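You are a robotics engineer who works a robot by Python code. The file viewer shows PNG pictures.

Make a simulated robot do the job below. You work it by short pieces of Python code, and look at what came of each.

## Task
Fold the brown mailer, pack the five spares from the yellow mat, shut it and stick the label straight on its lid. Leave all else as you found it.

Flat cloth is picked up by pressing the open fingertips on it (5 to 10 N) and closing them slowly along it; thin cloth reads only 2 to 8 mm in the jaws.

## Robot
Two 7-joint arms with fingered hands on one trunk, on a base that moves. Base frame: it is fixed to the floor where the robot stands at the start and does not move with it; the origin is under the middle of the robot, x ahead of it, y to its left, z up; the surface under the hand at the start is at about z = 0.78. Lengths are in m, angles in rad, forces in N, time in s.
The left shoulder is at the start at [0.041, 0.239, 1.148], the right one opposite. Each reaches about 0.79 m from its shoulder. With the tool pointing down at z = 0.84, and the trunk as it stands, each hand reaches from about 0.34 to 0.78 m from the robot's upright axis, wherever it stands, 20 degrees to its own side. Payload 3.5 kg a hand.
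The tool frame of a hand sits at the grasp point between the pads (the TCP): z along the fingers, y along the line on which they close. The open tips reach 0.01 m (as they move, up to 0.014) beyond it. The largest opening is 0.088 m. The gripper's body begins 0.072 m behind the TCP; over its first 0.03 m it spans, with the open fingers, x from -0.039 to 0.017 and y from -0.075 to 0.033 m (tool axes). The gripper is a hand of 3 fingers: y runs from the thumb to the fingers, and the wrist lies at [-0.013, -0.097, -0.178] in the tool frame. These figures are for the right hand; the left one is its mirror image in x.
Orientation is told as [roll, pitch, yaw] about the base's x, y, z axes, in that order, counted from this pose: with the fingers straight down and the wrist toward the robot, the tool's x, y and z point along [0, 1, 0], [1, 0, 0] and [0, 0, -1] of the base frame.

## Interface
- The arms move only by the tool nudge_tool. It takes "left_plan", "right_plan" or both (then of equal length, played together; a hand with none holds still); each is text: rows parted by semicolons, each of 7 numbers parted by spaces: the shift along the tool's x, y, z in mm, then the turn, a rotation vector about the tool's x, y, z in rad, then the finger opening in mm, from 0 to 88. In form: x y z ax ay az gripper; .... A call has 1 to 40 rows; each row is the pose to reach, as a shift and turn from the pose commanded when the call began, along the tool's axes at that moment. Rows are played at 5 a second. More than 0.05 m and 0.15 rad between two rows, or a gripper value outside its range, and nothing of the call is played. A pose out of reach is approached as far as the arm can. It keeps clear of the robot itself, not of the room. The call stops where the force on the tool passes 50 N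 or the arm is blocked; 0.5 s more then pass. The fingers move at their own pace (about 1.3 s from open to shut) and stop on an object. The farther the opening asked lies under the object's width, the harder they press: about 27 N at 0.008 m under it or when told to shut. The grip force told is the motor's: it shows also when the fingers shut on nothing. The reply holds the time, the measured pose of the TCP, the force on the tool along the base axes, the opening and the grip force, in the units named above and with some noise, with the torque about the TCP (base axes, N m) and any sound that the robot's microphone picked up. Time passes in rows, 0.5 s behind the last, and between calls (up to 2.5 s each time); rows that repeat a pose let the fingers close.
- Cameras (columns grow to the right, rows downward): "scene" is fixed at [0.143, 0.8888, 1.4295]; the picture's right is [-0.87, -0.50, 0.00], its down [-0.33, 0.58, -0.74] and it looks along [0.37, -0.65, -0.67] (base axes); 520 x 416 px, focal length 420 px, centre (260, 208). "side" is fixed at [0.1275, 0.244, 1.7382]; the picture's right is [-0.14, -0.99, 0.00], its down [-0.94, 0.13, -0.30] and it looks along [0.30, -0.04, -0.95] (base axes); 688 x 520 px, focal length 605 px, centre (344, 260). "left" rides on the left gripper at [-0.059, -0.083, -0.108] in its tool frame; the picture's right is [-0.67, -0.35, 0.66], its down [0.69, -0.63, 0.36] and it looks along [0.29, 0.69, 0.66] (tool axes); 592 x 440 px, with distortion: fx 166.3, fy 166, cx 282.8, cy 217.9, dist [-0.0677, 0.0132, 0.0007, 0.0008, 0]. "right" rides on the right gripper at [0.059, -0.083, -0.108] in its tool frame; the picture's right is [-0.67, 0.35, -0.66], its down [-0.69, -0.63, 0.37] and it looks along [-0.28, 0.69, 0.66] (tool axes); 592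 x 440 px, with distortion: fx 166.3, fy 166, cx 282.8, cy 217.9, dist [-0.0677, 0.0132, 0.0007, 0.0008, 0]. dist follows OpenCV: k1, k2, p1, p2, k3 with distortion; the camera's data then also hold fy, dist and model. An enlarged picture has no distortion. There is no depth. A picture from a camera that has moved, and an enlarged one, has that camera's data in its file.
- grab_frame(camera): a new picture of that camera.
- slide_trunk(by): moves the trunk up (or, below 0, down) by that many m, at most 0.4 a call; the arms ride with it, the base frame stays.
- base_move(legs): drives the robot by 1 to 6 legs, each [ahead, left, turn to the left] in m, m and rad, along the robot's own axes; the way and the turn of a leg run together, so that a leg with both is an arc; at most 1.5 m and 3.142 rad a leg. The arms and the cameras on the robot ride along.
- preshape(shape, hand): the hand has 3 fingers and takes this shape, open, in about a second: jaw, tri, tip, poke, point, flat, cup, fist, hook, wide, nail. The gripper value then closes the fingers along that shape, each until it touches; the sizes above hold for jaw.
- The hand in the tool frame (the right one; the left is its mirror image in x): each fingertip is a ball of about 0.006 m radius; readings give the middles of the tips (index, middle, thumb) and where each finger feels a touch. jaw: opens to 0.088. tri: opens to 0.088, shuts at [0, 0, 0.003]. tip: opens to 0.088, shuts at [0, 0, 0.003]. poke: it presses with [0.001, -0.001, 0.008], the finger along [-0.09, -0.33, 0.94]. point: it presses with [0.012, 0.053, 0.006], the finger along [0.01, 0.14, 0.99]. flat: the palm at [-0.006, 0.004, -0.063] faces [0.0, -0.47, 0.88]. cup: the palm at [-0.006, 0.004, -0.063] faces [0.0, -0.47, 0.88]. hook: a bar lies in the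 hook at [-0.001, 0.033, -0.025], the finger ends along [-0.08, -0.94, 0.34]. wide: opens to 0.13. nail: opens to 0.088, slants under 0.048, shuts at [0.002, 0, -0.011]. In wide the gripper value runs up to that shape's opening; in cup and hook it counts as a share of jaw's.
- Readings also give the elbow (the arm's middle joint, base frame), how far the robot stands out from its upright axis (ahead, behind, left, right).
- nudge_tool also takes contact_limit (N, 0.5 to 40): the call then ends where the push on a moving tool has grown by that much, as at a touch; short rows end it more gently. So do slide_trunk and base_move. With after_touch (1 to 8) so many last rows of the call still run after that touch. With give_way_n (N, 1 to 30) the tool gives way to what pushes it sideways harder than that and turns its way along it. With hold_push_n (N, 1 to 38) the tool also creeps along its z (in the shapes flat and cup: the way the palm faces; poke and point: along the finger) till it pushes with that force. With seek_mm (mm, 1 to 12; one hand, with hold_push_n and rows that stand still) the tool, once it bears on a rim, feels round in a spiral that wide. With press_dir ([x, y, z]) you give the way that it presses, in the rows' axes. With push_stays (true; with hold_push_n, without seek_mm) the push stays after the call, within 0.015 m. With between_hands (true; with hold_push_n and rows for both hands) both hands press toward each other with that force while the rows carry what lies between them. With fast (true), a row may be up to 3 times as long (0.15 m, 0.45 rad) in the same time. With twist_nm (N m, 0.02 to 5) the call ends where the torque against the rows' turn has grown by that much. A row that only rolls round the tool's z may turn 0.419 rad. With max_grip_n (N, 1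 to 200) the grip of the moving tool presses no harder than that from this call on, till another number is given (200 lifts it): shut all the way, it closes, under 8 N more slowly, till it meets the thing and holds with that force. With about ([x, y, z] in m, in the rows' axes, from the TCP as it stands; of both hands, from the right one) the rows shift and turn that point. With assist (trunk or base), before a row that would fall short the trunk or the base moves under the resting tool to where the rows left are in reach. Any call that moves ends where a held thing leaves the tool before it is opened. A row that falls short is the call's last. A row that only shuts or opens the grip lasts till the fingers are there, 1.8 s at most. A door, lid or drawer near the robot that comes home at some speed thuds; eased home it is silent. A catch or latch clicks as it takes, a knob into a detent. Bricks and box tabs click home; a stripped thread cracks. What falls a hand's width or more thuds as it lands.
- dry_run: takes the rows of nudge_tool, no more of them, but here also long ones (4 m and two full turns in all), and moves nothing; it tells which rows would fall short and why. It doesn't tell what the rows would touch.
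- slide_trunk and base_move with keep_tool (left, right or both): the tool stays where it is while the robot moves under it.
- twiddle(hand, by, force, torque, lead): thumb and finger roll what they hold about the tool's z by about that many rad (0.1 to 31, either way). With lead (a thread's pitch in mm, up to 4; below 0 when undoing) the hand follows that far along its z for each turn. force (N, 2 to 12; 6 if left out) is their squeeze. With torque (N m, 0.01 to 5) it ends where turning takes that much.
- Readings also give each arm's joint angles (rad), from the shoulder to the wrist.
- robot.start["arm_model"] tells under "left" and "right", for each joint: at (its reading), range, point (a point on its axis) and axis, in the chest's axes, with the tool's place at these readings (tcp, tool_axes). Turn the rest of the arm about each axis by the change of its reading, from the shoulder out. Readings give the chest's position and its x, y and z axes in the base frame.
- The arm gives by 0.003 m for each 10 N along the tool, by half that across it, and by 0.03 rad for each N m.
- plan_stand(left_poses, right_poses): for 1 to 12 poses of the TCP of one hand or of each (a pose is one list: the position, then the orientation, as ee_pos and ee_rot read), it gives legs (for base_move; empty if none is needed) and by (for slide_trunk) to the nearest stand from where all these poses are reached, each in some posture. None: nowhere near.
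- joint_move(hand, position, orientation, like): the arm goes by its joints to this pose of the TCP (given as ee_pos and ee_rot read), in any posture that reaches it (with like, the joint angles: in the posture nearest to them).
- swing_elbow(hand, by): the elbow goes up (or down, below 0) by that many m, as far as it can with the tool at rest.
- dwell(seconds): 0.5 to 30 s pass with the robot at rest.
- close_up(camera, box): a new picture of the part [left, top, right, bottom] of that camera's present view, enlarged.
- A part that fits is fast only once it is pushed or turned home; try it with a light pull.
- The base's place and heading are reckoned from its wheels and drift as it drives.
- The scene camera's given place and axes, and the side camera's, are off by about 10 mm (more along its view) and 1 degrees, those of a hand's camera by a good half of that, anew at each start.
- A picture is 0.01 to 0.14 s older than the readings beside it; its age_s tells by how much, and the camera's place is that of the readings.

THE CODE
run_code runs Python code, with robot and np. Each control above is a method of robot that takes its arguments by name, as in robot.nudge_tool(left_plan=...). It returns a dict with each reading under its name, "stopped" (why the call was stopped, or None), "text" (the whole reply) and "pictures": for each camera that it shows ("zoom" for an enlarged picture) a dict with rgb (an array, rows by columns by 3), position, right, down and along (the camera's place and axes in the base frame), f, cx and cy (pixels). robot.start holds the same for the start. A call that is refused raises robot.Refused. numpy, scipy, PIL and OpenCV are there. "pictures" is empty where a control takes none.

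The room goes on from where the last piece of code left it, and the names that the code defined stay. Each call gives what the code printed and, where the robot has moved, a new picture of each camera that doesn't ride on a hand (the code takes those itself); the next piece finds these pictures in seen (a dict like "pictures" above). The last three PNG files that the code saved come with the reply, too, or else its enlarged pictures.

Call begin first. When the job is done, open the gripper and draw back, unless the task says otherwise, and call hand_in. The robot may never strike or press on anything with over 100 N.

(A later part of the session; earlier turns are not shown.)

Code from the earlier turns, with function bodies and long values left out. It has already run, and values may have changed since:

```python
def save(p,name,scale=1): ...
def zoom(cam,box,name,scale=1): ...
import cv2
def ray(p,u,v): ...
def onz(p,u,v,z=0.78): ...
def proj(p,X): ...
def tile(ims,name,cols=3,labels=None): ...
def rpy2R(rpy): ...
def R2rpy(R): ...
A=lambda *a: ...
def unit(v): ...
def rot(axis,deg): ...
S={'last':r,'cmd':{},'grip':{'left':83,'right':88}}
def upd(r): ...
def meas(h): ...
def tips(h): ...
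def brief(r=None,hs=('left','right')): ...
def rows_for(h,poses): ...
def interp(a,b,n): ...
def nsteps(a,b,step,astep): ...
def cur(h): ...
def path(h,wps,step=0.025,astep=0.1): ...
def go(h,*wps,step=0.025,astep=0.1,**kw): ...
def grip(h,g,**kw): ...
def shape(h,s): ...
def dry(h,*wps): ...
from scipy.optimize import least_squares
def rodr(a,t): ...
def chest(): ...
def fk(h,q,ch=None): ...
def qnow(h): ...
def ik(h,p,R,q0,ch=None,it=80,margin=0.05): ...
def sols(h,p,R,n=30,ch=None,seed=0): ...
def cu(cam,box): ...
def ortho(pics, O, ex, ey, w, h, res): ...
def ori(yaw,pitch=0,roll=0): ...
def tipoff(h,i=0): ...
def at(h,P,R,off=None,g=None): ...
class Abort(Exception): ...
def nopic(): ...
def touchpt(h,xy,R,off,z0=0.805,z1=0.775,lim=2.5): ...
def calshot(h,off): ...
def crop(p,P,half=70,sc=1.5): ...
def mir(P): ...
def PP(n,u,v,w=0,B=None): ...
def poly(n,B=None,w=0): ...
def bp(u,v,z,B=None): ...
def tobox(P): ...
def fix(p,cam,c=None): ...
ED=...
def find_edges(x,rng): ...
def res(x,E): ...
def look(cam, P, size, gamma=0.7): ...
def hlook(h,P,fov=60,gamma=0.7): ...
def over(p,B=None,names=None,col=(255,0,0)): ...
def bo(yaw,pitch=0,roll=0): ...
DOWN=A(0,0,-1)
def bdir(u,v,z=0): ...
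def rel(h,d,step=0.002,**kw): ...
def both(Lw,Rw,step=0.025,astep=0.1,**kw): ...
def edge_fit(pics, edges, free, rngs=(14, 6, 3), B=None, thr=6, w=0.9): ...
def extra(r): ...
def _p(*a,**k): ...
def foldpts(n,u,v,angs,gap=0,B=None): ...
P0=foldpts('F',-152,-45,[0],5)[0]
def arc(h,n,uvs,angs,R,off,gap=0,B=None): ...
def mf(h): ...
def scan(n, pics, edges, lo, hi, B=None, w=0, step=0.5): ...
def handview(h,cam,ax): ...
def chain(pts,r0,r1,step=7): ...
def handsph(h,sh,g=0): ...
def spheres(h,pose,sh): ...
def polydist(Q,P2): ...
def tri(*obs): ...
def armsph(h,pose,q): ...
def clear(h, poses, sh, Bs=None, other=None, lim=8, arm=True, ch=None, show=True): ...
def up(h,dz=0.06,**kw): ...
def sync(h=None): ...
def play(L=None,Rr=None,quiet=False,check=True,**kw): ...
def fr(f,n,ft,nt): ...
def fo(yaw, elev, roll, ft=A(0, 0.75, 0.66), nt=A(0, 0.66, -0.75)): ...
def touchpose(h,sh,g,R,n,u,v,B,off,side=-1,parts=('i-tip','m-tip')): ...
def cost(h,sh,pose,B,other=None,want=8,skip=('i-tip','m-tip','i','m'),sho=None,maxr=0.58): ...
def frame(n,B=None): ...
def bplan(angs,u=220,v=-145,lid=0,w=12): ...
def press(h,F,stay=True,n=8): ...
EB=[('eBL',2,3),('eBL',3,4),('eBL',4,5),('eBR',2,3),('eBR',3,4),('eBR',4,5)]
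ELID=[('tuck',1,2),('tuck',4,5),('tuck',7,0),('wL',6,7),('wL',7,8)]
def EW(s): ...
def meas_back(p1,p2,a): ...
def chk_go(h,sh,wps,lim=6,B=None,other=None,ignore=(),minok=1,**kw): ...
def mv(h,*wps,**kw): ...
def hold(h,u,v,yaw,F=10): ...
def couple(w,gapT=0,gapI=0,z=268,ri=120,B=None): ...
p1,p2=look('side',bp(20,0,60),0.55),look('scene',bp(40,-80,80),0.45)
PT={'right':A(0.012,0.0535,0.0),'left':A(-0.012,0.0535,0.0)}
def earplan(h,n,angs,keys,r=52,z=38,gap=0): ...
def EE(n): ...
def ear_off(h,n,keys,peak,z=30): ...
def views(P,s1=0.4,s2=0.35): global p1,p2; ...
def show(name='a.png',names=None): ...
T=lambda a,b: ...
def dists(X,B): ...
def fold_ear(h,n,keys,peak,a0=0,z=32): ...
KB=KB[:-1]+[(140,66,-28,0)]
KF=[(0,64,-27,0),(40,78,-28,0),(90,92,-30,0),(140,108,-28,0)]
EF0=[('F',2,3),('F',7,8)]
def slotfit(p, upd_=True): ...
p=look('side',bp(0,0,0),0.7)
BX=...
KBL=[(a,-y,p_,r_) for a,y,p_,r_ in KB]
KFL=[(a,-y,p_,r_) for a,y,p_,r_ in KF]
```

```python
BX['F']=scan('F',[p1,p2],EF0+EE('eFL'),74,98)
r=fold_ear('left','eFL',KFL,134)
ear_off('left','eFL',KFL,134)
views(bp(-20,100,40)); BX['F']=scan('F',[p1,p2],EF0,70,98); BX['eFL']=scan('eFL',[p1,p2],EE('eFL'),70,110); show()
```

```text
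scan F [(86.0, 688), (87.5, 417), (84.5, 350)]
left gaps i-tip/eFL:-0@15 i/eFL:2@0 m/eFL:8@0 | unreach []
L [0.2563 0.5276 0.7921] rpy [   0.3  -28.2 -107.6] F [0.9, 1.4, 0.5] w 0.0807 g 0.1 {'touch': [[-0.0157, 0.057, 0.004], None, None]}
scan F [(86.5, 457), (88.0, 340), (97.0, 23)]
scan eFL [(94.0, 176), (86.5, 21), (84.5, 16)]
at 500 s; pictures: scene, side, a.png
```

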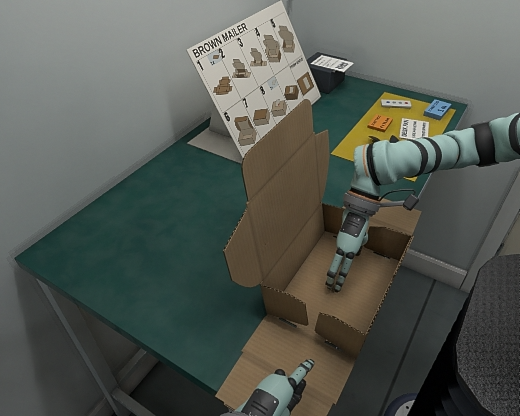

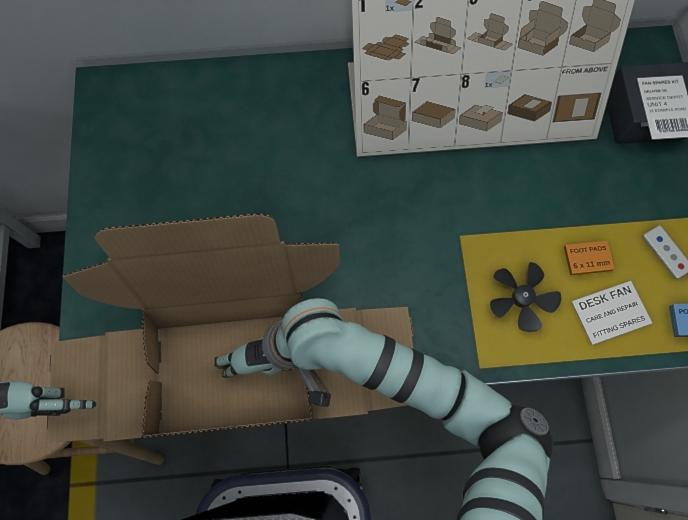

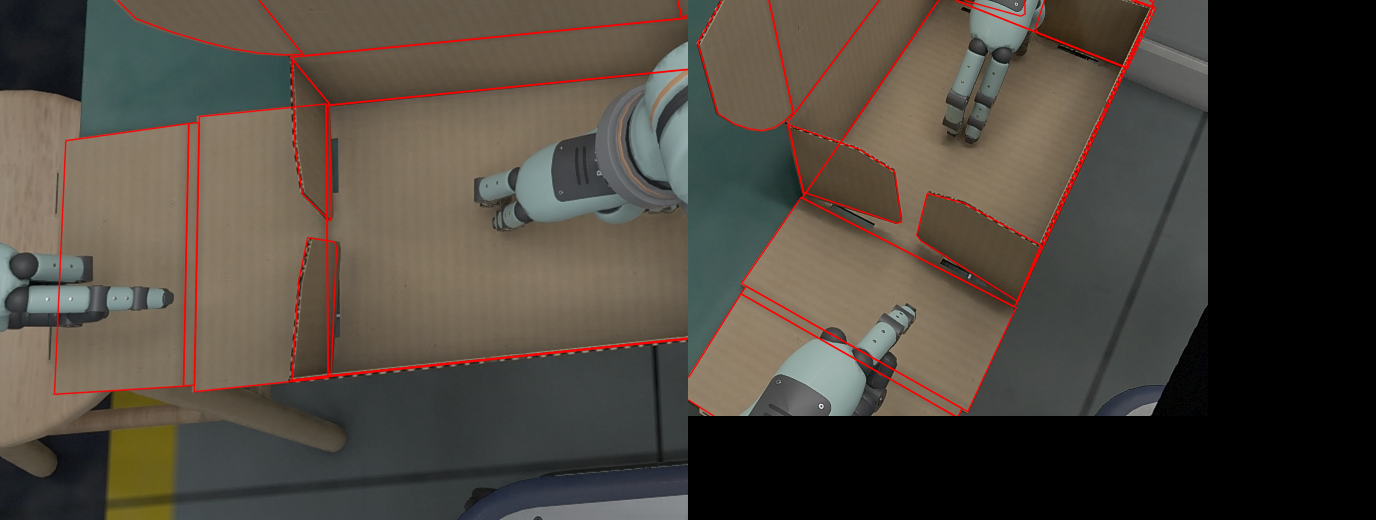

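```python
def wallpose(h,n,a,v,z,R,gap=0):
    return at(h,PP(n,(82.5+z)*(1 if n=='B' else -1),v,-(6.9+gap),dict(BX,**{n:a})),R,PT[h],0)
Rb=bo(-107,-33)
st=wallpose('left','B',BX['B'],100,52,Rb,7)
mv('left',(bp(40,290,90),bo(-95,-30)),(st[0]+bdir(8,70,10),Rb),st)
r=go('left',*[wallpose('left','B',a,100,52,Rb) for a in np.arange(82,93.1,1.0)],contact_limit=3)
views(bp(40,60,80),0.5,0.5); scan('B',[p1,p2],ELID+EW('R'),80,98)
go('left',wallpose('left','B',84,100,52,Rb,4),step=0.002,quiet=True)
views(bp(40,60,80),0.5,0.5); BX['B']=scan('B',[p1,p2],ELID+EW('R'),80,98)
Rf=bo(-68,-33); st=wallpose('left','F',BX['F'],100,55,Rf,7)
mv('left',(cur('left')[0]+bdir(8,90,10),),(bp(-60,290,70),bo(-80,-33)),(st[0]+bdir(-8,60,10),Rf),st)
r=go('left',*[wallpose('left','F',a,100,55,Rf) for a in np.arange(86,93.1,1.0)],contact_limit=3)
go('left',wallpose('left','F',84,100,55,Rf,4),step=0.002,quiet=True)
mv('left',(cur('left')[0]+bdir(-8,90,10),))
views(bp(0,40,60),0.5,0.5); BX['F']=scan('F',[p1,p2],EF0,80,98); BX['B']=scan('B',[p1,p2],ELID+EW('R'),80,98); show()
```

```text
L [0.3848 0.5353 0.8056] rpy [  -0.2  -32.7 -108.4] F [2.9, -0.4, -0.3] w 0.0807 g 0.0 {'touch': [[-0.014, 0.0543, 0.0051], None, None]}
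scan B [(92.5, 433), (90.0, 83), (86.5, 81)]
scan B [(88.5, 477), (91.5, 67), (83.0, 53)]
L [0.1827 0.5468 0.8066] rpy [  0.1 -32.9 -69.6] F [-1.8, -0.5, -0.3] w 0.0001 g 0.0 {'touch': [[-0.0097, 0.0564, 0.0023], None, None]}
scan F [(91.0, 320), (93.0, 200), (85.0, 75)]
scan B [(88.5, 484), (97.0, 56), (93.0, 35)]
at 529 s; pictures: scene, side, a.png
```

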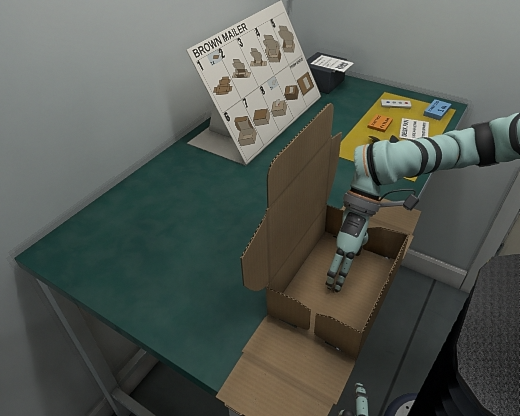

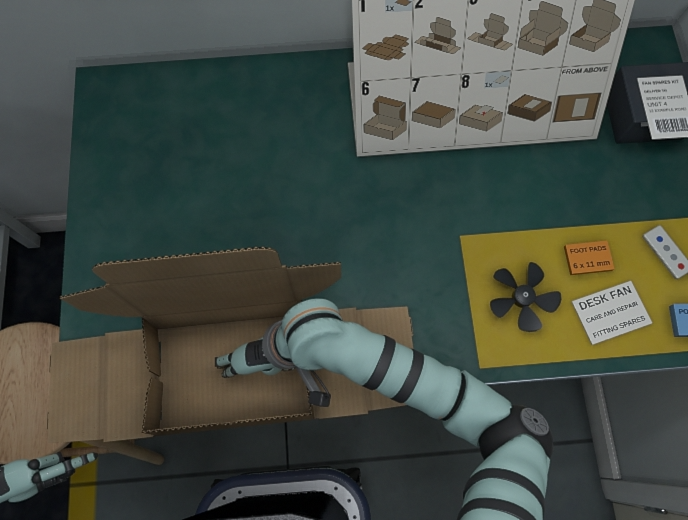

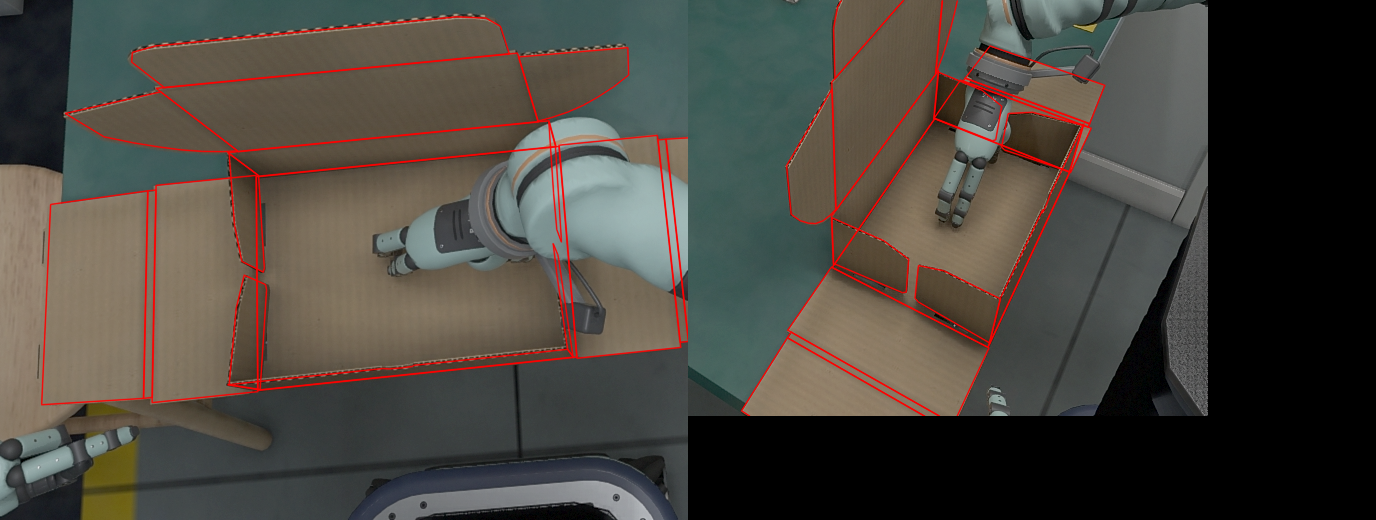

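```python
Ri=bo(-100,-8)
def inwall(h,a,v,z,R,gap=0): return at(h,PP('F',-(82.5+z),v,6.9+gap,dict(BX,F=a)),R,PT[h],0)
st=inwall('left',91.5,75,66,Ri,6)
mv('left',(bp(-80,250,130),bo(-90,-20)),(st[0]+A(0,0,0.05),Ri),st,step=0.02)
go('left',*[inwall('left',a,75,66,Ri) for a in (92,91,90,89,88.5)],contact_limit=3,quiet=True)
go('left',st,step=0.002,quiet=True); up('left',0.06)
mv('left',(bp(-60,300,110),bo(-80,-25)))
views(bp(0,0,60),0.4,0.4); BX['F']=scan('F',[p1,p2],EF0,80,98)
shape('left','nail'); sync('left'); grip('left',60,quiet=True); THL=tipoff('left',2); print(S['last']['left_fingertips'])
Rt=bo(-78,-42); P0=PP('iL',-64,277,-12)
mv('left',at('left',P0+bdir(-6,28,45),Rt,THL),at('left',P0+bdir(-6,28,0),Rt,THL))
r=go('left',at('left',P0,Rt,THL),step=0.003,contact_limit=2); print(tobox(tips('left')))
tile([over(look('side',bp(-30,250,0),0.25)),hlook('left',tips('left')[2],70)['im']],'a.png',2)
```

```text
left gaps t/eFL:1@24 m/eFL:5@24 of 25
Traceback (most recent call last):
  File "code53", line 5, in <module>
    mv('left',(bp(-80,250,130),bo(-90,-20)),(st[0]+A(0,0,0.05),Ri),st,step=0.02)
    ~~^^^^^^^^^^^^^^^^^^^^^^^^^^^^^^^^^^^^^^^^^^^^^^^^^^^^^^^^^^^^^^^^^^^^^^^^^^
  File "code42", line 12, in mv
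    kw.setdefault('quiet',True); kw.setdefault('other','auto'); return chk_go(h,S['last'][h+'_shape'],wps,**kw)
                                                                       ~~~~~~^^^^^^^^^^^^^^^^^^^^^^^^^^^^^^^^^^
  File "code42", line 9, in chk_go
    if out and min(v[0] for v in out.values())<minok: raise Abort('too close')
                                                      ^^^^^^^^^^^^^^^^^^^^^^^^
Abort: too close
at 529 s; pictures: none, as the robot has not moved
```

```python
st=inwall('left',91.5,50,68,Ri,6)
mv('left',(bp(-80,250,130),bo(-90,-20)),(st[0]+A(0,0,0.05),Ri),st,step=0.02)
go('left',*[inwall('left',a,50,68,Ri) for a in (92,91,90,89,88.5)],contact_limit=3,quiet=True)
go('left',st,step=0.002,quiet=True); up('left',0.06)
mv('left',(bp(-60,300,110),bo(-80,-25)))
views(bp(0,0,60),0.4,0.4); BX['F']=scan('F',[p1,p2],EF0,80,98)
shape('left','nail'); sync('left'); grip('left',60,quiet=True); THL=tipoff('left',2); print(S['last']['left_fingertips'])
Rt=bo(-78,-42); P0=PP('iL',-64,277,-12)
mv('left',at('left',P0+bdir(-6,28,45),Rt,THL),at('left',P0+bdir(-6,28,0),Rt,THL))
r=go('left',at('left',P0,Rt,THL),step=0.003,contact_limit=2); print(tobox(tips('left')))
tile([over(look('side',bp(-30,250,0),0.25)),hlook('left',tips('left')[2],70)['im']],'a.png',2)
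```

```text
scan F [(89.5, 440), (91.5, 325), (85.5, 104)]
[[-0.0009, 0.0267, -0.0008], [0.0082, -0.002, -0.0428], [-0.0002, -0.0273, -0.0025]]
L [0.2183 0.6564 0.7867] rpy [  0.1 -41.9 -79.6] F [0.3, -0.7, 0.2] w 0.0604 g 0.0 
[[-54.5121 232.4797  31.2562]
 [-58.8416 284.561   32.4601]
 [-64.8723 284.9039 -16.2539]]
at 555 s; pictures: scene, side, a.png
```

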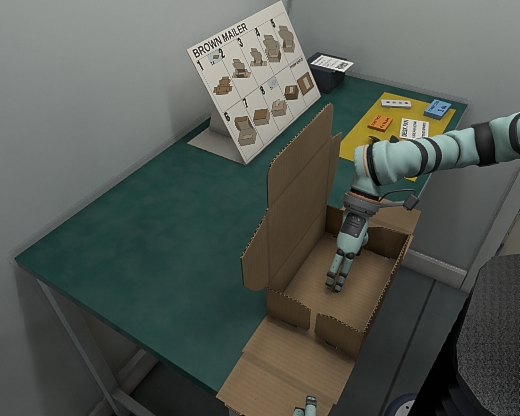

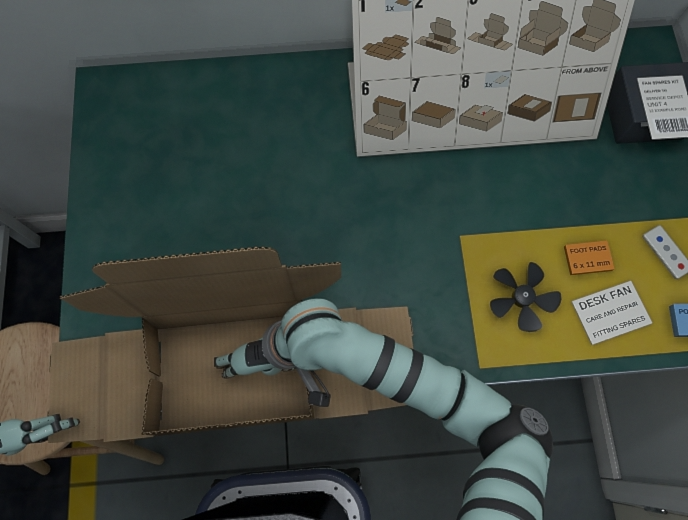

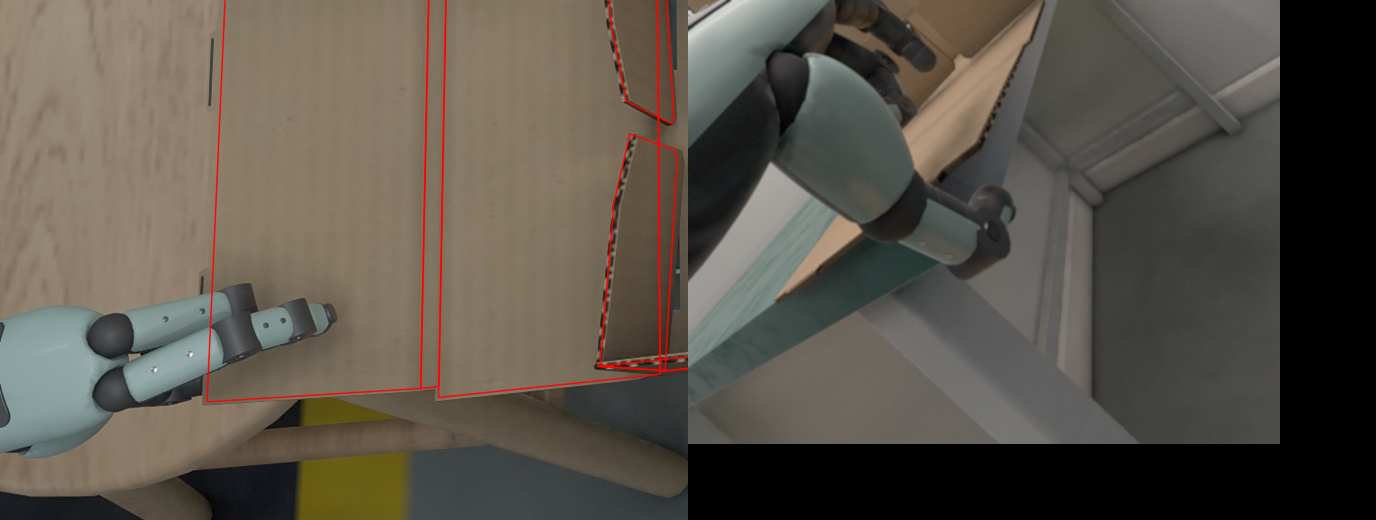

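```python
def grip(h,g,settle=True,**kw):
    r=go(h,(None,None,g),**kw)
    if settle: r=upd(robot.dwell(seconds=1.0))
    return r
THL=tipoff('left',2); print(THL)
r=go('left',at('left',PP('iL',-64,274,-10),Rt,THL),step=0.002,contact_limit=2); print(tobox(tips('left')[2]))
def flapB(s,o,rho,B=None): return dict(B or BX,**{'o'+s:o,'s'+s:rho/2,'i'+s:rho/2})
def raise_plan(h,s,R,off,oa,rh,vs,u=-62):
    sg=1 if s=='L' else -1; BS=[flapB(s,o,r_) for o,r_ in zip(oa,rh)]
    return [at(h,PP('i'+s,u,sg*v,-6.9,B),R,off) for v,B in zip(vs,BS)],BS
PL,BS=raise_plan('left','L',Rt,THL,[0,2,5,9,14,20,26,33,40,47],[0,4,8,10,12,14,14,14,14,14],[276,276,276,275,274,272,270,269,268,268])
clear('left',PL,'nail',BS,lim=4)
r=go('left',*PL,step=0.008,contact_limit=5); print(mf('left'))
BX=flapB('L',47,14); views(bp(0,170,50),0.4,0.35); show()
```

```text
[ 0.0004 -0.0366 -0.0036]
L [0.2197 0.6427 0.7931] rpy [  0.1 -41.9 -79.6] F [-0.4, 0.5, 0.4] w 0.0604 g 0.0 
[-63.1111 271.2456  -9.8539]
left gaps t/iL:-1@0 t-tip/iL:-1@7 | unreach []
L [0.2206 0.5834 0.9156] rpy [  0.2 -41.9 -79.6] F [0.2, 0.9, -0.2] w 0.0604 g 0.1 {'touch': [None, None, [-0.0013, -0.0312, -0.0032]]}
[ 0.09  0.78 -0.6 ]
at 569 s; pictures: scene, side, a.png
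```

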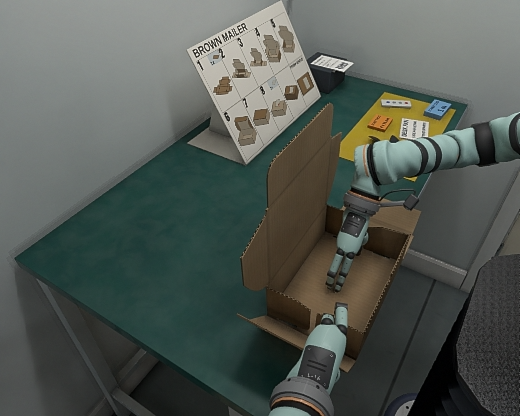

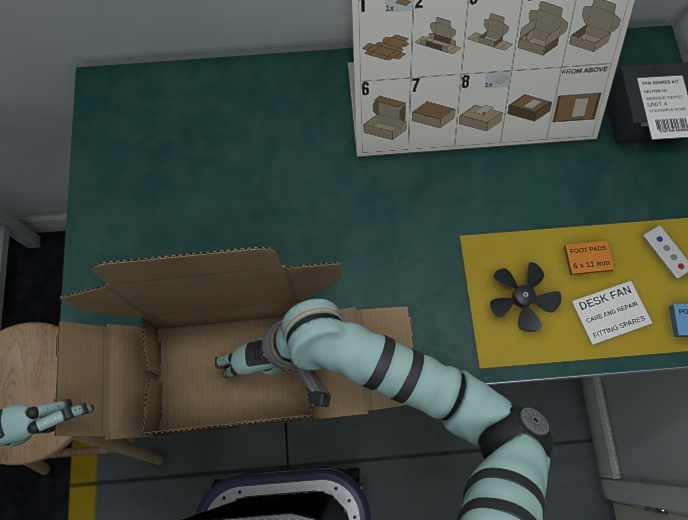

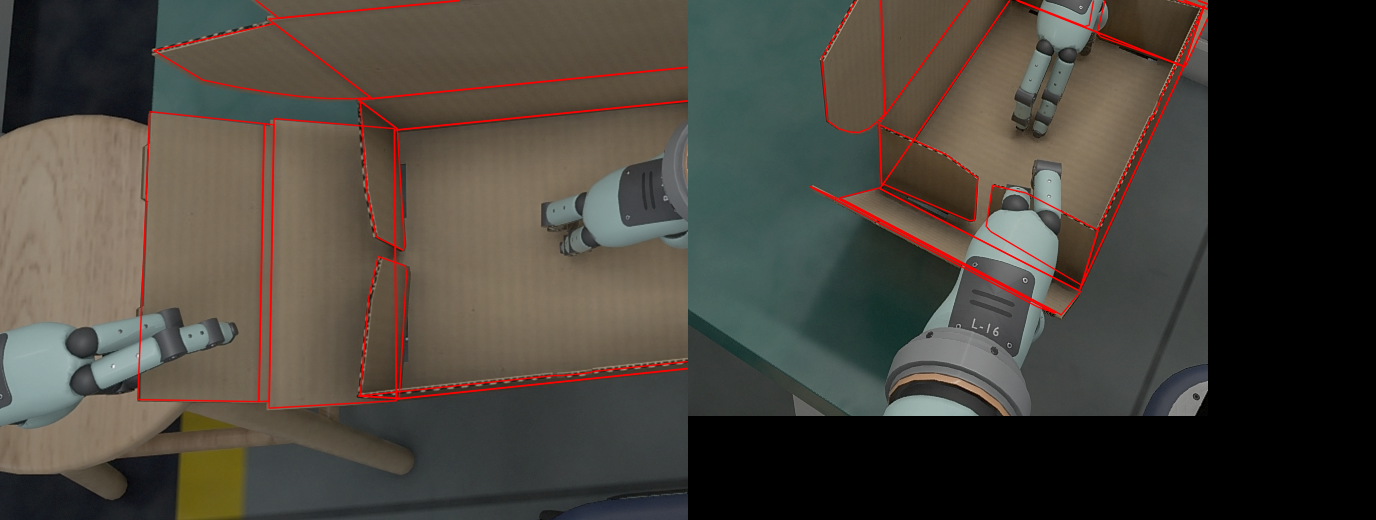

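```python
PL,BS=raise_plan('left','L',Rt,THL,[54,61,68,75,80,84,88,90,90],[14]*7+[16,22],[268]*9)
r=go('left',*PL,step=0.008,contact_limit=4); print(mf('left'))
BX=flapB('L',90,22); views(bp(0,120,90),0.35,0.35); show()
```

```text
L [0.2161 0.475  0.948 ] rpy [  0.1 -41.9 -79.6] F [0.5, 0.3, 0.5] w 0.0598 g 0.0 {'touch': [None, None, [-0.0057, -0.0359, 0.0018]]}
[0.01 1.31 1.28]
at 579 s; pictures: scene, side, a.png
```

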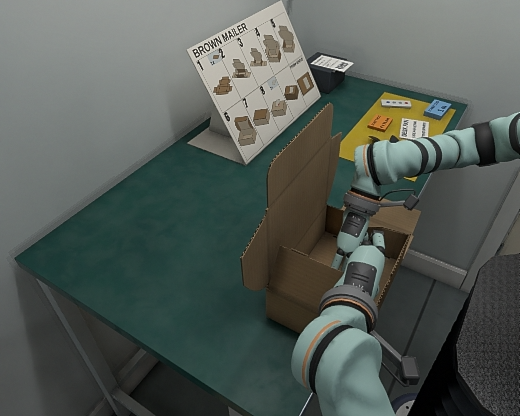

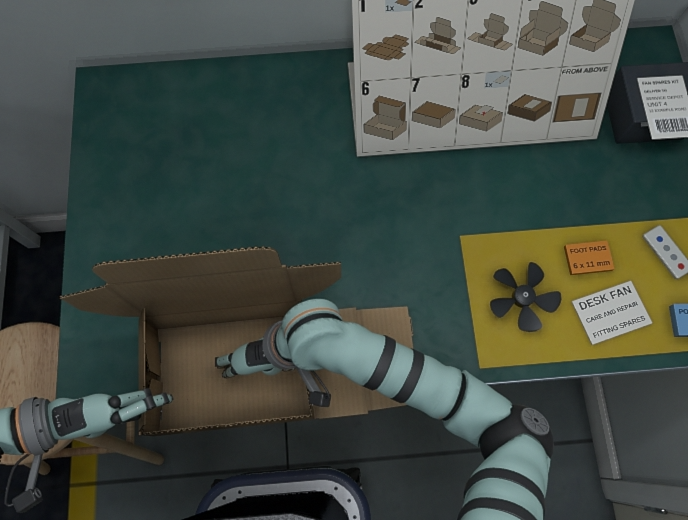

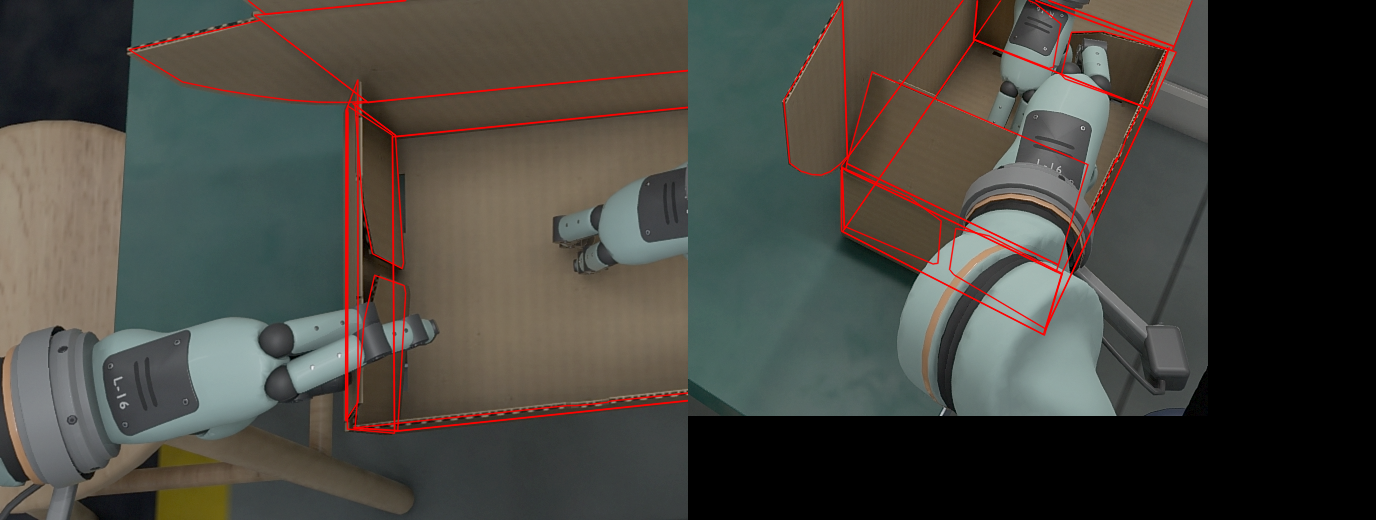

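```python
PL,BS=raise_plan('left','L',Rt,THL,[88,80,70,60,50,42],[16,14,12,10,8,6],[268]*6)
go('left',*PL,step=0.012,quiet=True); go('left',(cur('left')[0]+bdir(0,50,10),),quiet=True)
views(bp(0,150,70),0.35,0.35)
BX.update(sL=5,iL=5); BX['oL']=scan('oL',[p1,p2],[('oL',1,2),('oL',3,0)],40,85); BX['iL']=scan('iL',[p1,p2],[('iL',1,2),('iL',3,0),('iL',2,3)],-10,40)
shape('left','jaw'); sync('left'); grip('left',70,quiet=True,max_grip_n=15); print(S['last']['left_fingertips'])
def jawpose(Pf,Pt,g=None):
    y=unit(Pf-Pt); x=np.cross(y,DOWN); x=unit(x); z=np.cross(x,y); R=np.array([x,y,z]).T
    L=np.linalg.norm(Pf-Pt); return ((Pf+Pt)/2-z*0.0025,R,float(np.clip(L*1000-12,0,88)) if g is None else g)
def roll_plan(s,u=0):
    sg=1 if s=='L' else -1; PL=[];BS=[]
    for o,rho,pit,r_ in [(50,6,-45,60),(58,8,-45,60),(66,10,-45,60),(74,10,-45,60),(82,12,-45,60),(90,14,-43,60),(90,25,-40,60),(90,36,-36,60),(90,47,-32,60),(90,58,-29,60),(90,69,-26,60),(90,80,-24,60)]:
        B=flapB(s,o,rho); R=bo(-90*sg,pit); PL.append((PP('i'+s,u,sg*(207.7+r_),-6.9,B)-R@A(0,0.041,0.003),R,70)); BS.append(B)
    for rho,r_,zt,gap in [(90,60,56,2),(100,60,56,0.5),(110,59,56,0),(120,58,54,0),(128,57,52,0),(135,56,50,0),(141,55,48,0),(147,54,46,0),(153,53,44,0),(159,52,41,0),(165,52,38,0),(171,52,35,0),(177,52,32,0)]:
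        B=flapB(s,90,rho); PL.append(jawpose(PP('i'+s,u,sg*(207.7+r_),-6.9,B),PP('o'+s,u,sg*(121.5+zt),-6.9-gap,B))); BS.append(B)
    return PL,BS
PL,BS=roll_plan('L'); print([round(p[2]) for p in PL],[round(float(np.degrees(R2rpy(p[1])[1]))) for p in PL])
clear('left',PL,'jaw',BS,other=('right',cur('right'),'jaw'),lim=10); show()
```

```text
scan oL [(59.0, 95), (56.5, 87), (45.0, 69)]
scan iL [(-1.0, 528), (-2.5, 433), (-8.0, 176)]
[[-0.0046, 0.0409, 0.003], [0.0097, 0.0411, 0.0027], [0.0003, -0.0426, 0.0017]]
[70, 70, 70, 70, 70, 70, 70, 70, 70, 70, 70, 70, 69, 64, 59, 54, 49, 45, 41, 36, 32, 27, 22, 17, 11] [-45, -45, -45, -45, -45, -43, -40, -36, -32, -29, -26, -24, -26, -18, -11, -5, -1, 2, 5, 7, 9, 9, 10, 10, 9]
left gaps m/iL:-5@0 i-tip/iL:-1@18 m-tip/iL:-0@12 t-tip/oL:-0@19 i-tip/eFL:1@24 m-tip/eBL:2@24 t/oL:3@20 t-base/oL:3@22 t-base/sL:3@22 t/sL:4@19 i/iL:4@0 i-tip/eBL:6@24 t-tip/eBL:8@24 t-tip/eFL:9@23 t-tip/iL:9@24 t-base/iL:9@20 m-tip/eFL:9@24 i-tip/oL:9@24 m-tip/oL:9@24 t/iL:10@20 | unreach []
at 593 s; pictures: scene, side, a.png
```

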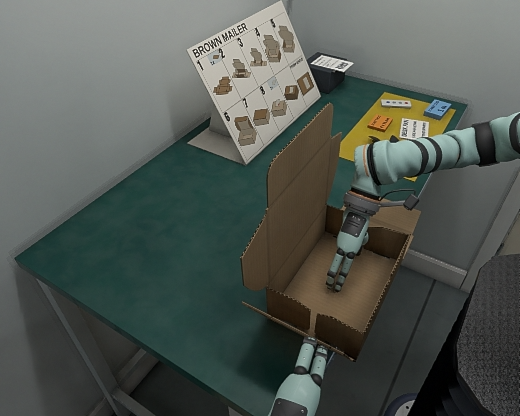

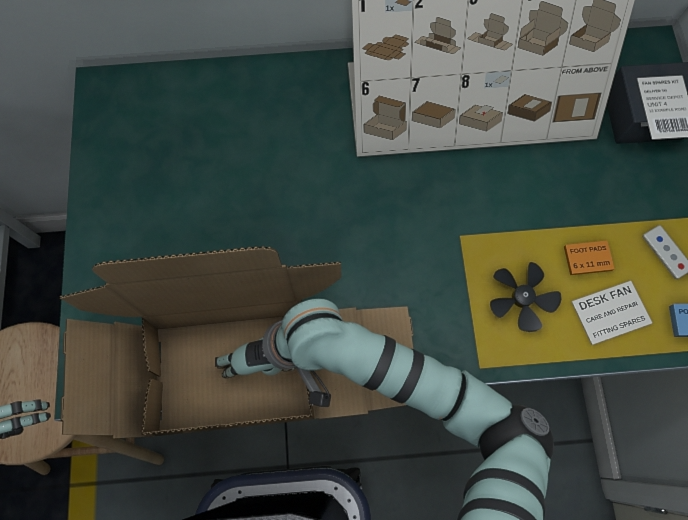

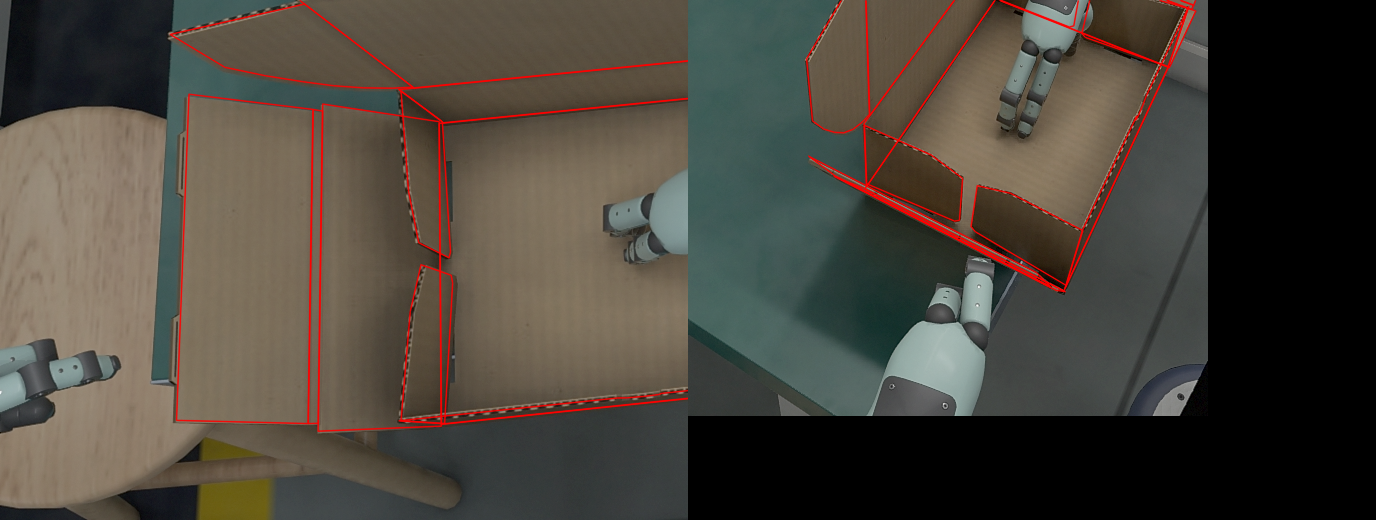

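```python
st=PL[0]
mv('left',(st[0]+bdir(0,40,0),st[1]),minok=-3)
r=go('left',*PL[:14],step=0.01,contact_limit=8); print(mf('left'),mf('right'),S['last']['left_fingertips'])
BX=BS[13]; views(bp(0,90,70),0.3,0.3); tile([over(p1),p2['im'],hlook('left',bp(0,100,70),90)['im']],'a.png',3) if False else tile([over(p1),hlook('left',bp(-40,100,70),80)['im']],'a.png',2)
```

```text
L [0.273  0.4931 0.8526] rpy [ -0.1 -18.2 -91.3] F [-0.7, 5.0, 0.9] w 0.0631 g 6.6 {'touch': [[-0.0049, 0.0323, 0.0084], None, [-0.0006, -0.032, 0.0044]]}
[-0.16  3.71  1.6 ] [ 0.46 -0.72  8.66] [[-0.0052, 0.0366, 0.0037], [0.0097, 0.0404, 0.0036], [0.0002, -0.0374, 0.0024]]
at 612 s; pictures: scene, side, a.png
```

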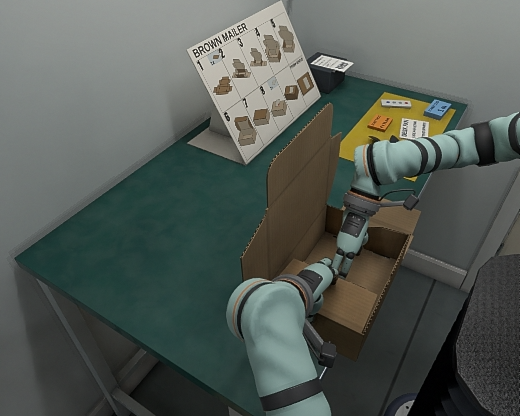

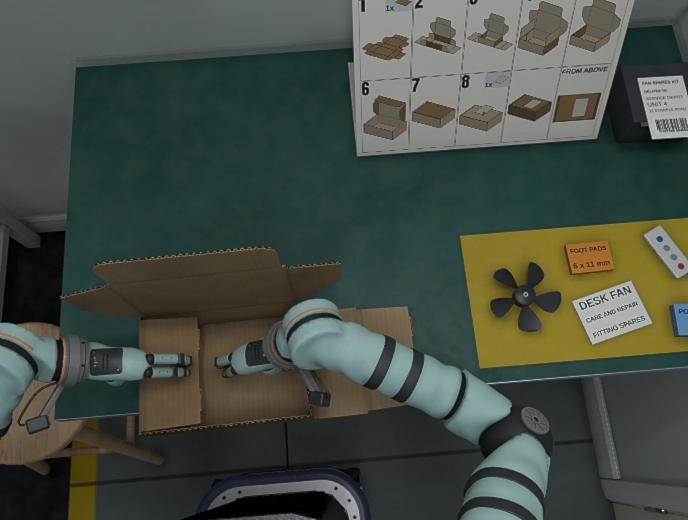

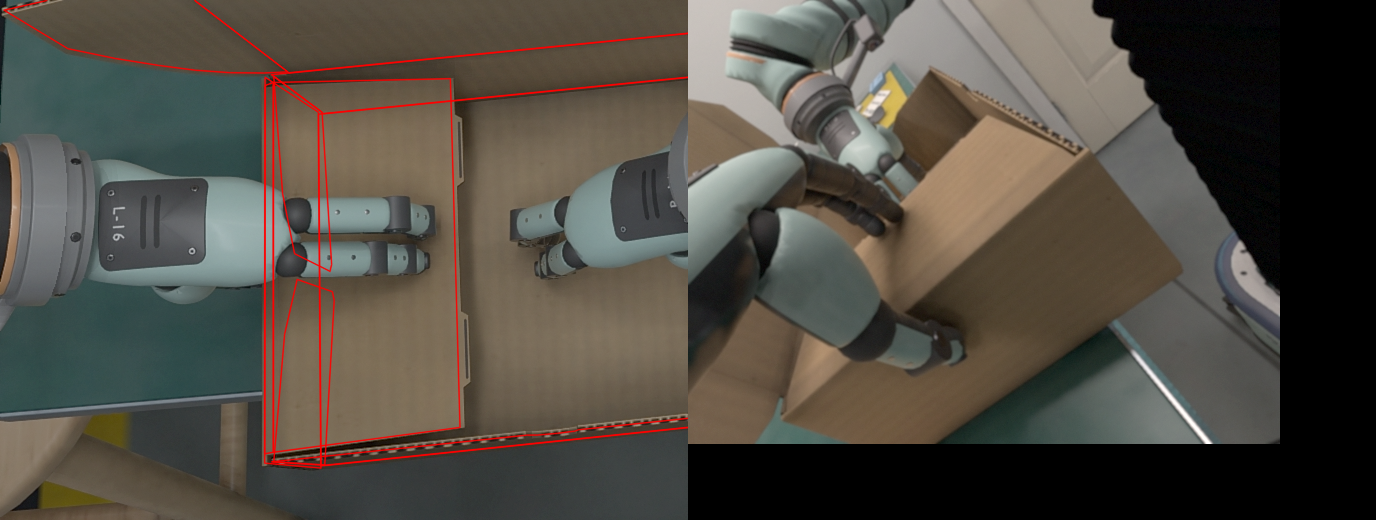

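```python
def sh_(P,d): return [(p[0]+d,p[1],p[2]) for p in P]
r=go('left',*sh_(PL[14:19],bdir(0,1)),step=0.01,contact_limit=10); print(mf('left'),mf('right'),np.round(tobox(tips('left')),1).tolist())
BX=BS[18]; views(bp(0,90,50),0.3,0.3); tile([over(p1),hlook('right',bp(0,100,40),70)['im']],'a.png',2)
```

```text
L [0.2736 0.5009 0.8316] rpy [  0.2   4.7 -91.3] F [-0.1, 4.4, 5.7] w 0.0406 g 5.1 {'touch': [[-0.0063, 0.0228, 0.0057], None, [0.0002, -0.0213, 0.0029]]}
[-0.14  1.73  3.33] [-0.07 -0.07 10.  ] [[-5.4, 74.1, 43.6], [8.4, 72.4, 44.3], [-0.2, 127.2, 49.9]]
at 621 s; pictures: scene, side, a.png
```

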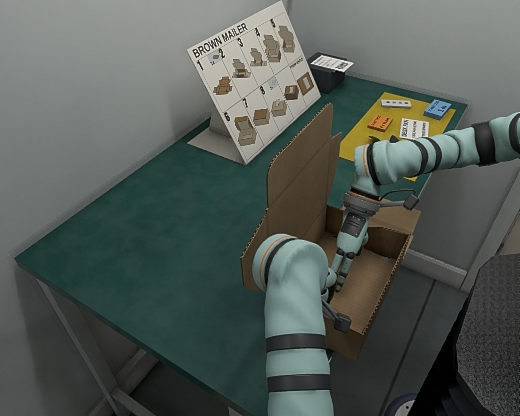

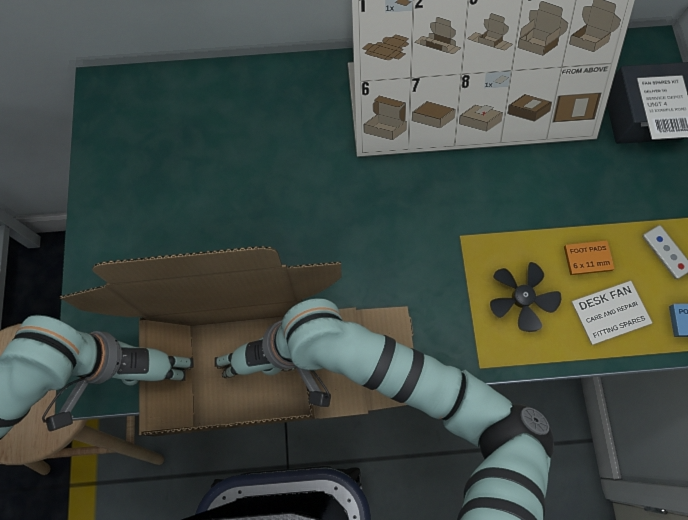

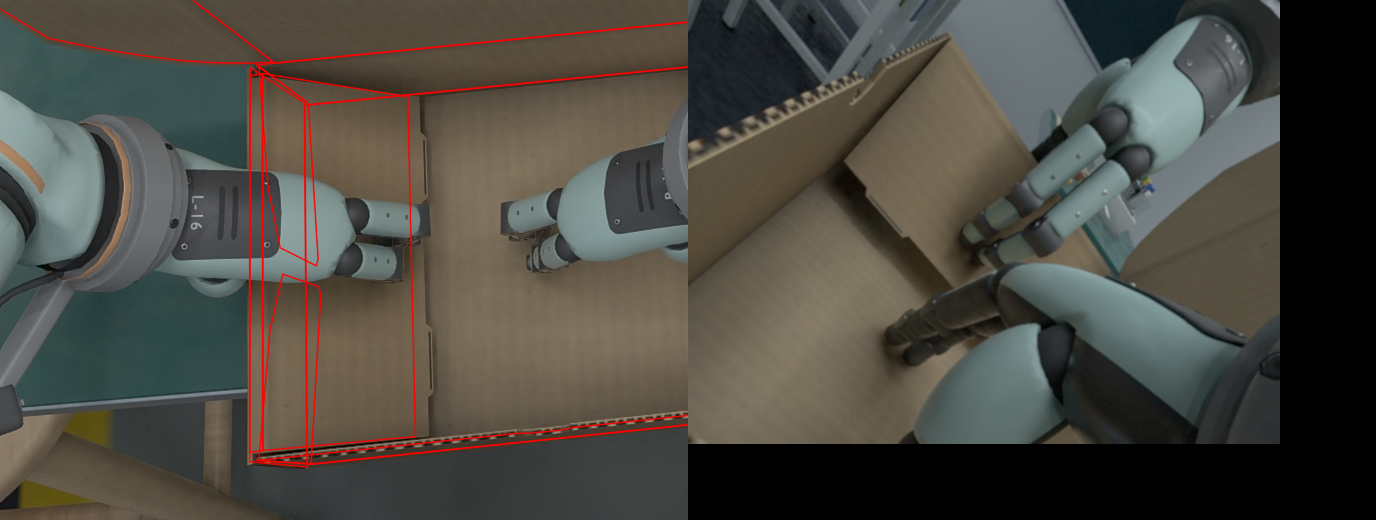

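```python
r=go('left',*sh_(PL[19:23],bdir(0,1,1.5)),step=0.01,contact_limit=10); print(mf('left'),mf('right'),np.round(tobox(tips('left')),1).tolist())
a=hlook('right',bp(0,110,30),60)['im']
r=go('left',*sh_(PL[23:],bdir(0,1,3)),step=0.01,contact_limit=10); print(mf('left'),mf('right'),np.round(tobox(tips('left')),1).tolist())
BX=BS[-1]; tile([a,hlook('right',bp(0,110,30),60)['im']],'a.png',2)
```

```text
L [0.2729 0.5095 0.8237] rpy [  0.1   9.9 -91.5] F [1.0, 2.9, 9.7] w 0.0256 g 13.6 {'touch': [[-0.0059, 0.013, 0.0039], [0.0105, 0.0125, 0.0054], [0.0, -0.0112, 0.0011]]}
[1.11 2.76 9.09] [-0.12  0.49  9.78] [[-6.3, 95.5, 36.7], [7.0, 94.0, 37.7], [-1.1, 128.3, 43.9]]
L [0.2727 0.5126 0.8214] rpy [ -0.3   8.8 -91.7] F [-1.6, -4.8, 10.6] w 0.0223 g 15.1 {'touch': [[-0.0048, 0.0148, 0.0042], [0.0109, 0.0155, 0.0071], [-0.0003, -0.01, 0.0006]]}
[-1.4  -4.7   9.98] [ 1.19  1.74 10.12] [[-5.7, 97.2, 34.5], [8.7, 96.4, 35.3], [-0.3, 128.0, 40.2]]
at 633 s; pictures: scene, side, a.png
```

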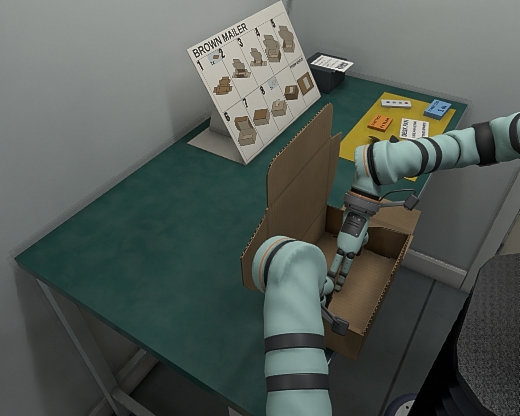

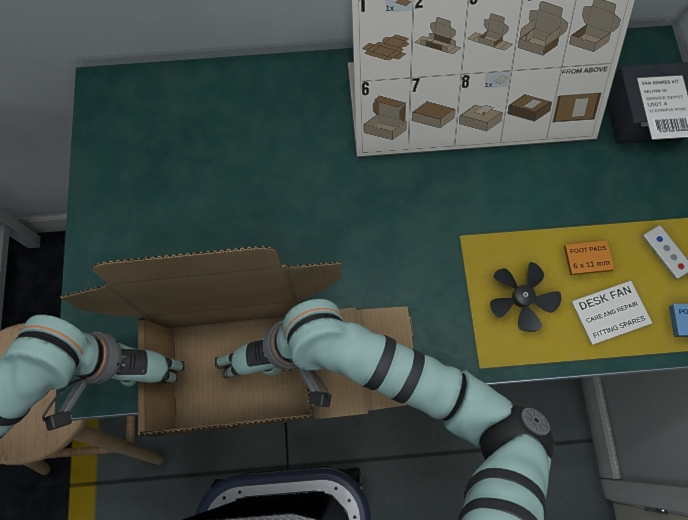

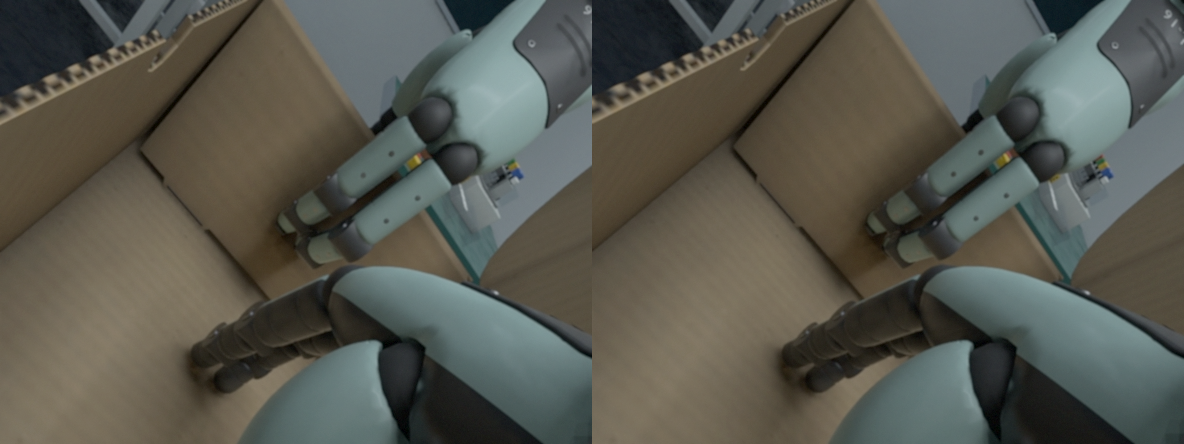

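```python
def about(h,P,Rm,d=0):
    p,R,g=cur(h); return (P+Rm@(p-P)+d,Rm@R,g)
def st(h):
    f=mf(h); print(h[0],'F',f,'w',S['last'][h+'_gripper_width'],'g',S['last'][h+'_grasp_force'],np.round(tobox(tips(h)),1).tolist()); extra(S['last'])
r=go('left',(cur('left')[0]+bdir(0,-0.5,2.5),),step=0.001,quiet=True); st('left')
r=go('left',about('left',tips('left')[2],rot(bdir(1,0),-4)),astep=0.02,quiet=True); st('left')
tile([hlook('right',bp(-20,110,10),40)['im'],look('side',bp(0,100,30),0.25)['im']],'a.png',2)
```

```text
l F [-2.14 -3.39  3.85] w 0.0213 g 14.9 [[-5.6, 96.3, 34.2], [9.8, 94.9, 34.0], [-0.2, 127.1, 39.8]]
l F [-1.14 -3.74  2.63] w 0.0214 g 14.5 [[-7.1, 97.2, 36.2], [7.9, 96.2, 37.1], [-0.1, 126.5, 39.7]]
at 642 s; pictures: scene, side, a.png
```

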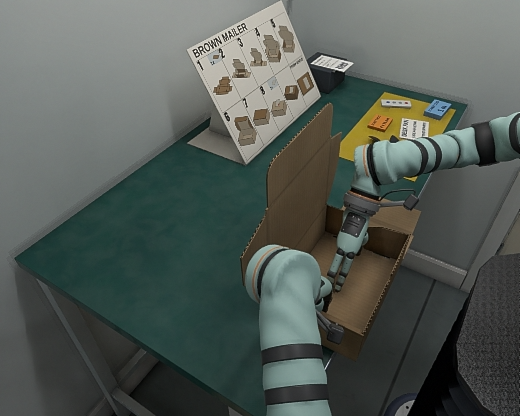

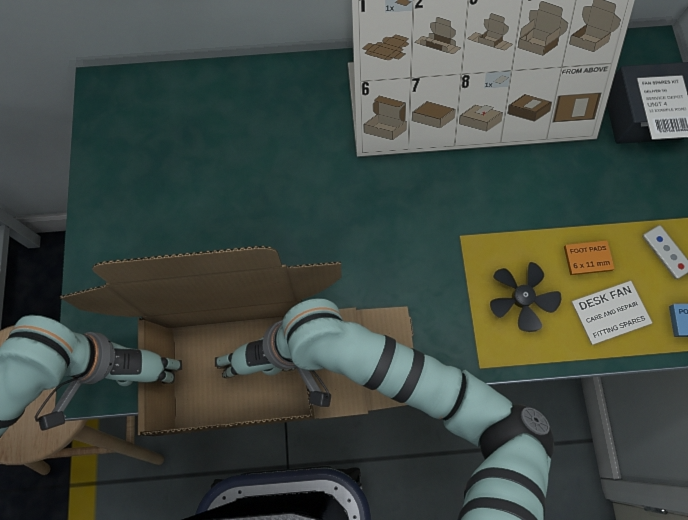

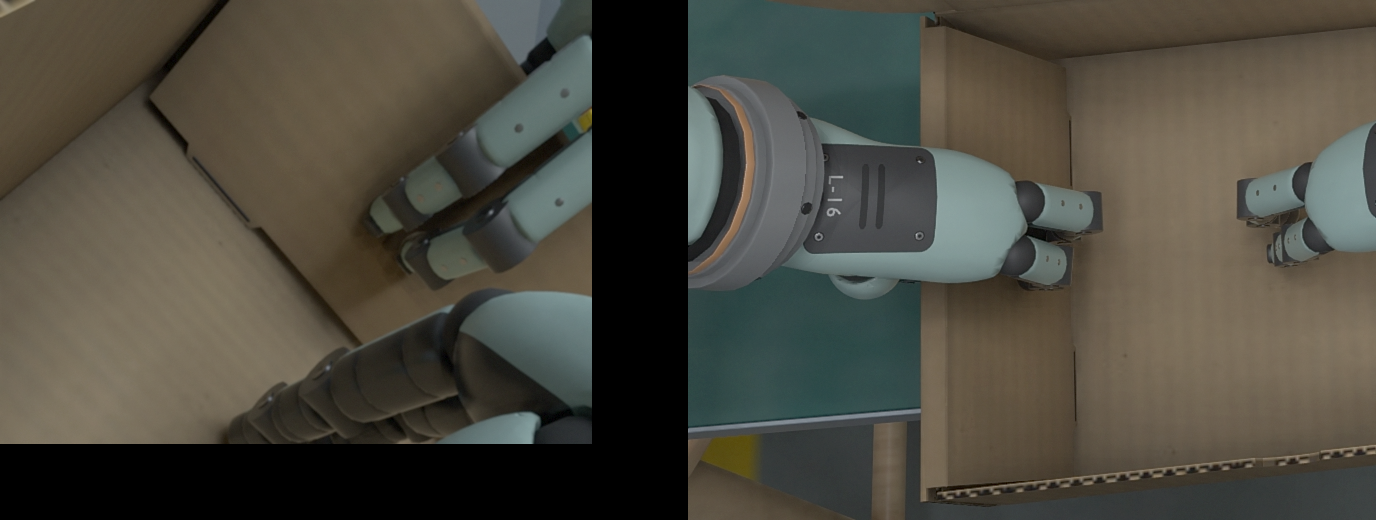

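```python
r=grip('left',0,max_grip_n=24,quiet=True); st('left')
for i in range(3):
    if S['last']['left_gripper_width']<0.011: break
    r=go('left',about('left',tips('left')[2],rot(bdir(1,0),-4),bdir(0,-0.3,0.7)),astep=0.02,quiet=True,contact_limit=12); st('left')
tile([hlook('right',bp(-20,110,10),40)['im'],look('side',bp(0,100,30),0.25)['im']],'a.png',2)
```

```text
l F [-2.18  1.22  0.68] w 0.0169 g 24.0 [[-4.4, 104.4, 35.2], [9.0, 103.4, 36.7], [-1.2, 127.8, 38.8]]
l F [-0.84  5.14 -0.09] w 0.0116 g 24.1 [[-5.4, 109.4, 37.7], [9.4, 108.5, 39.7], [-0.2, 124.8, 39.7]]
l F [ 0.86  5.47 -0.16] w 0.0091 g 23.9 [[-4.1, 110.4, 38.4], [8.3, 108.8, 40.0], [0.7, 125.2, 38.2]]
at 656 s; pictures: scene, side, a.png
```

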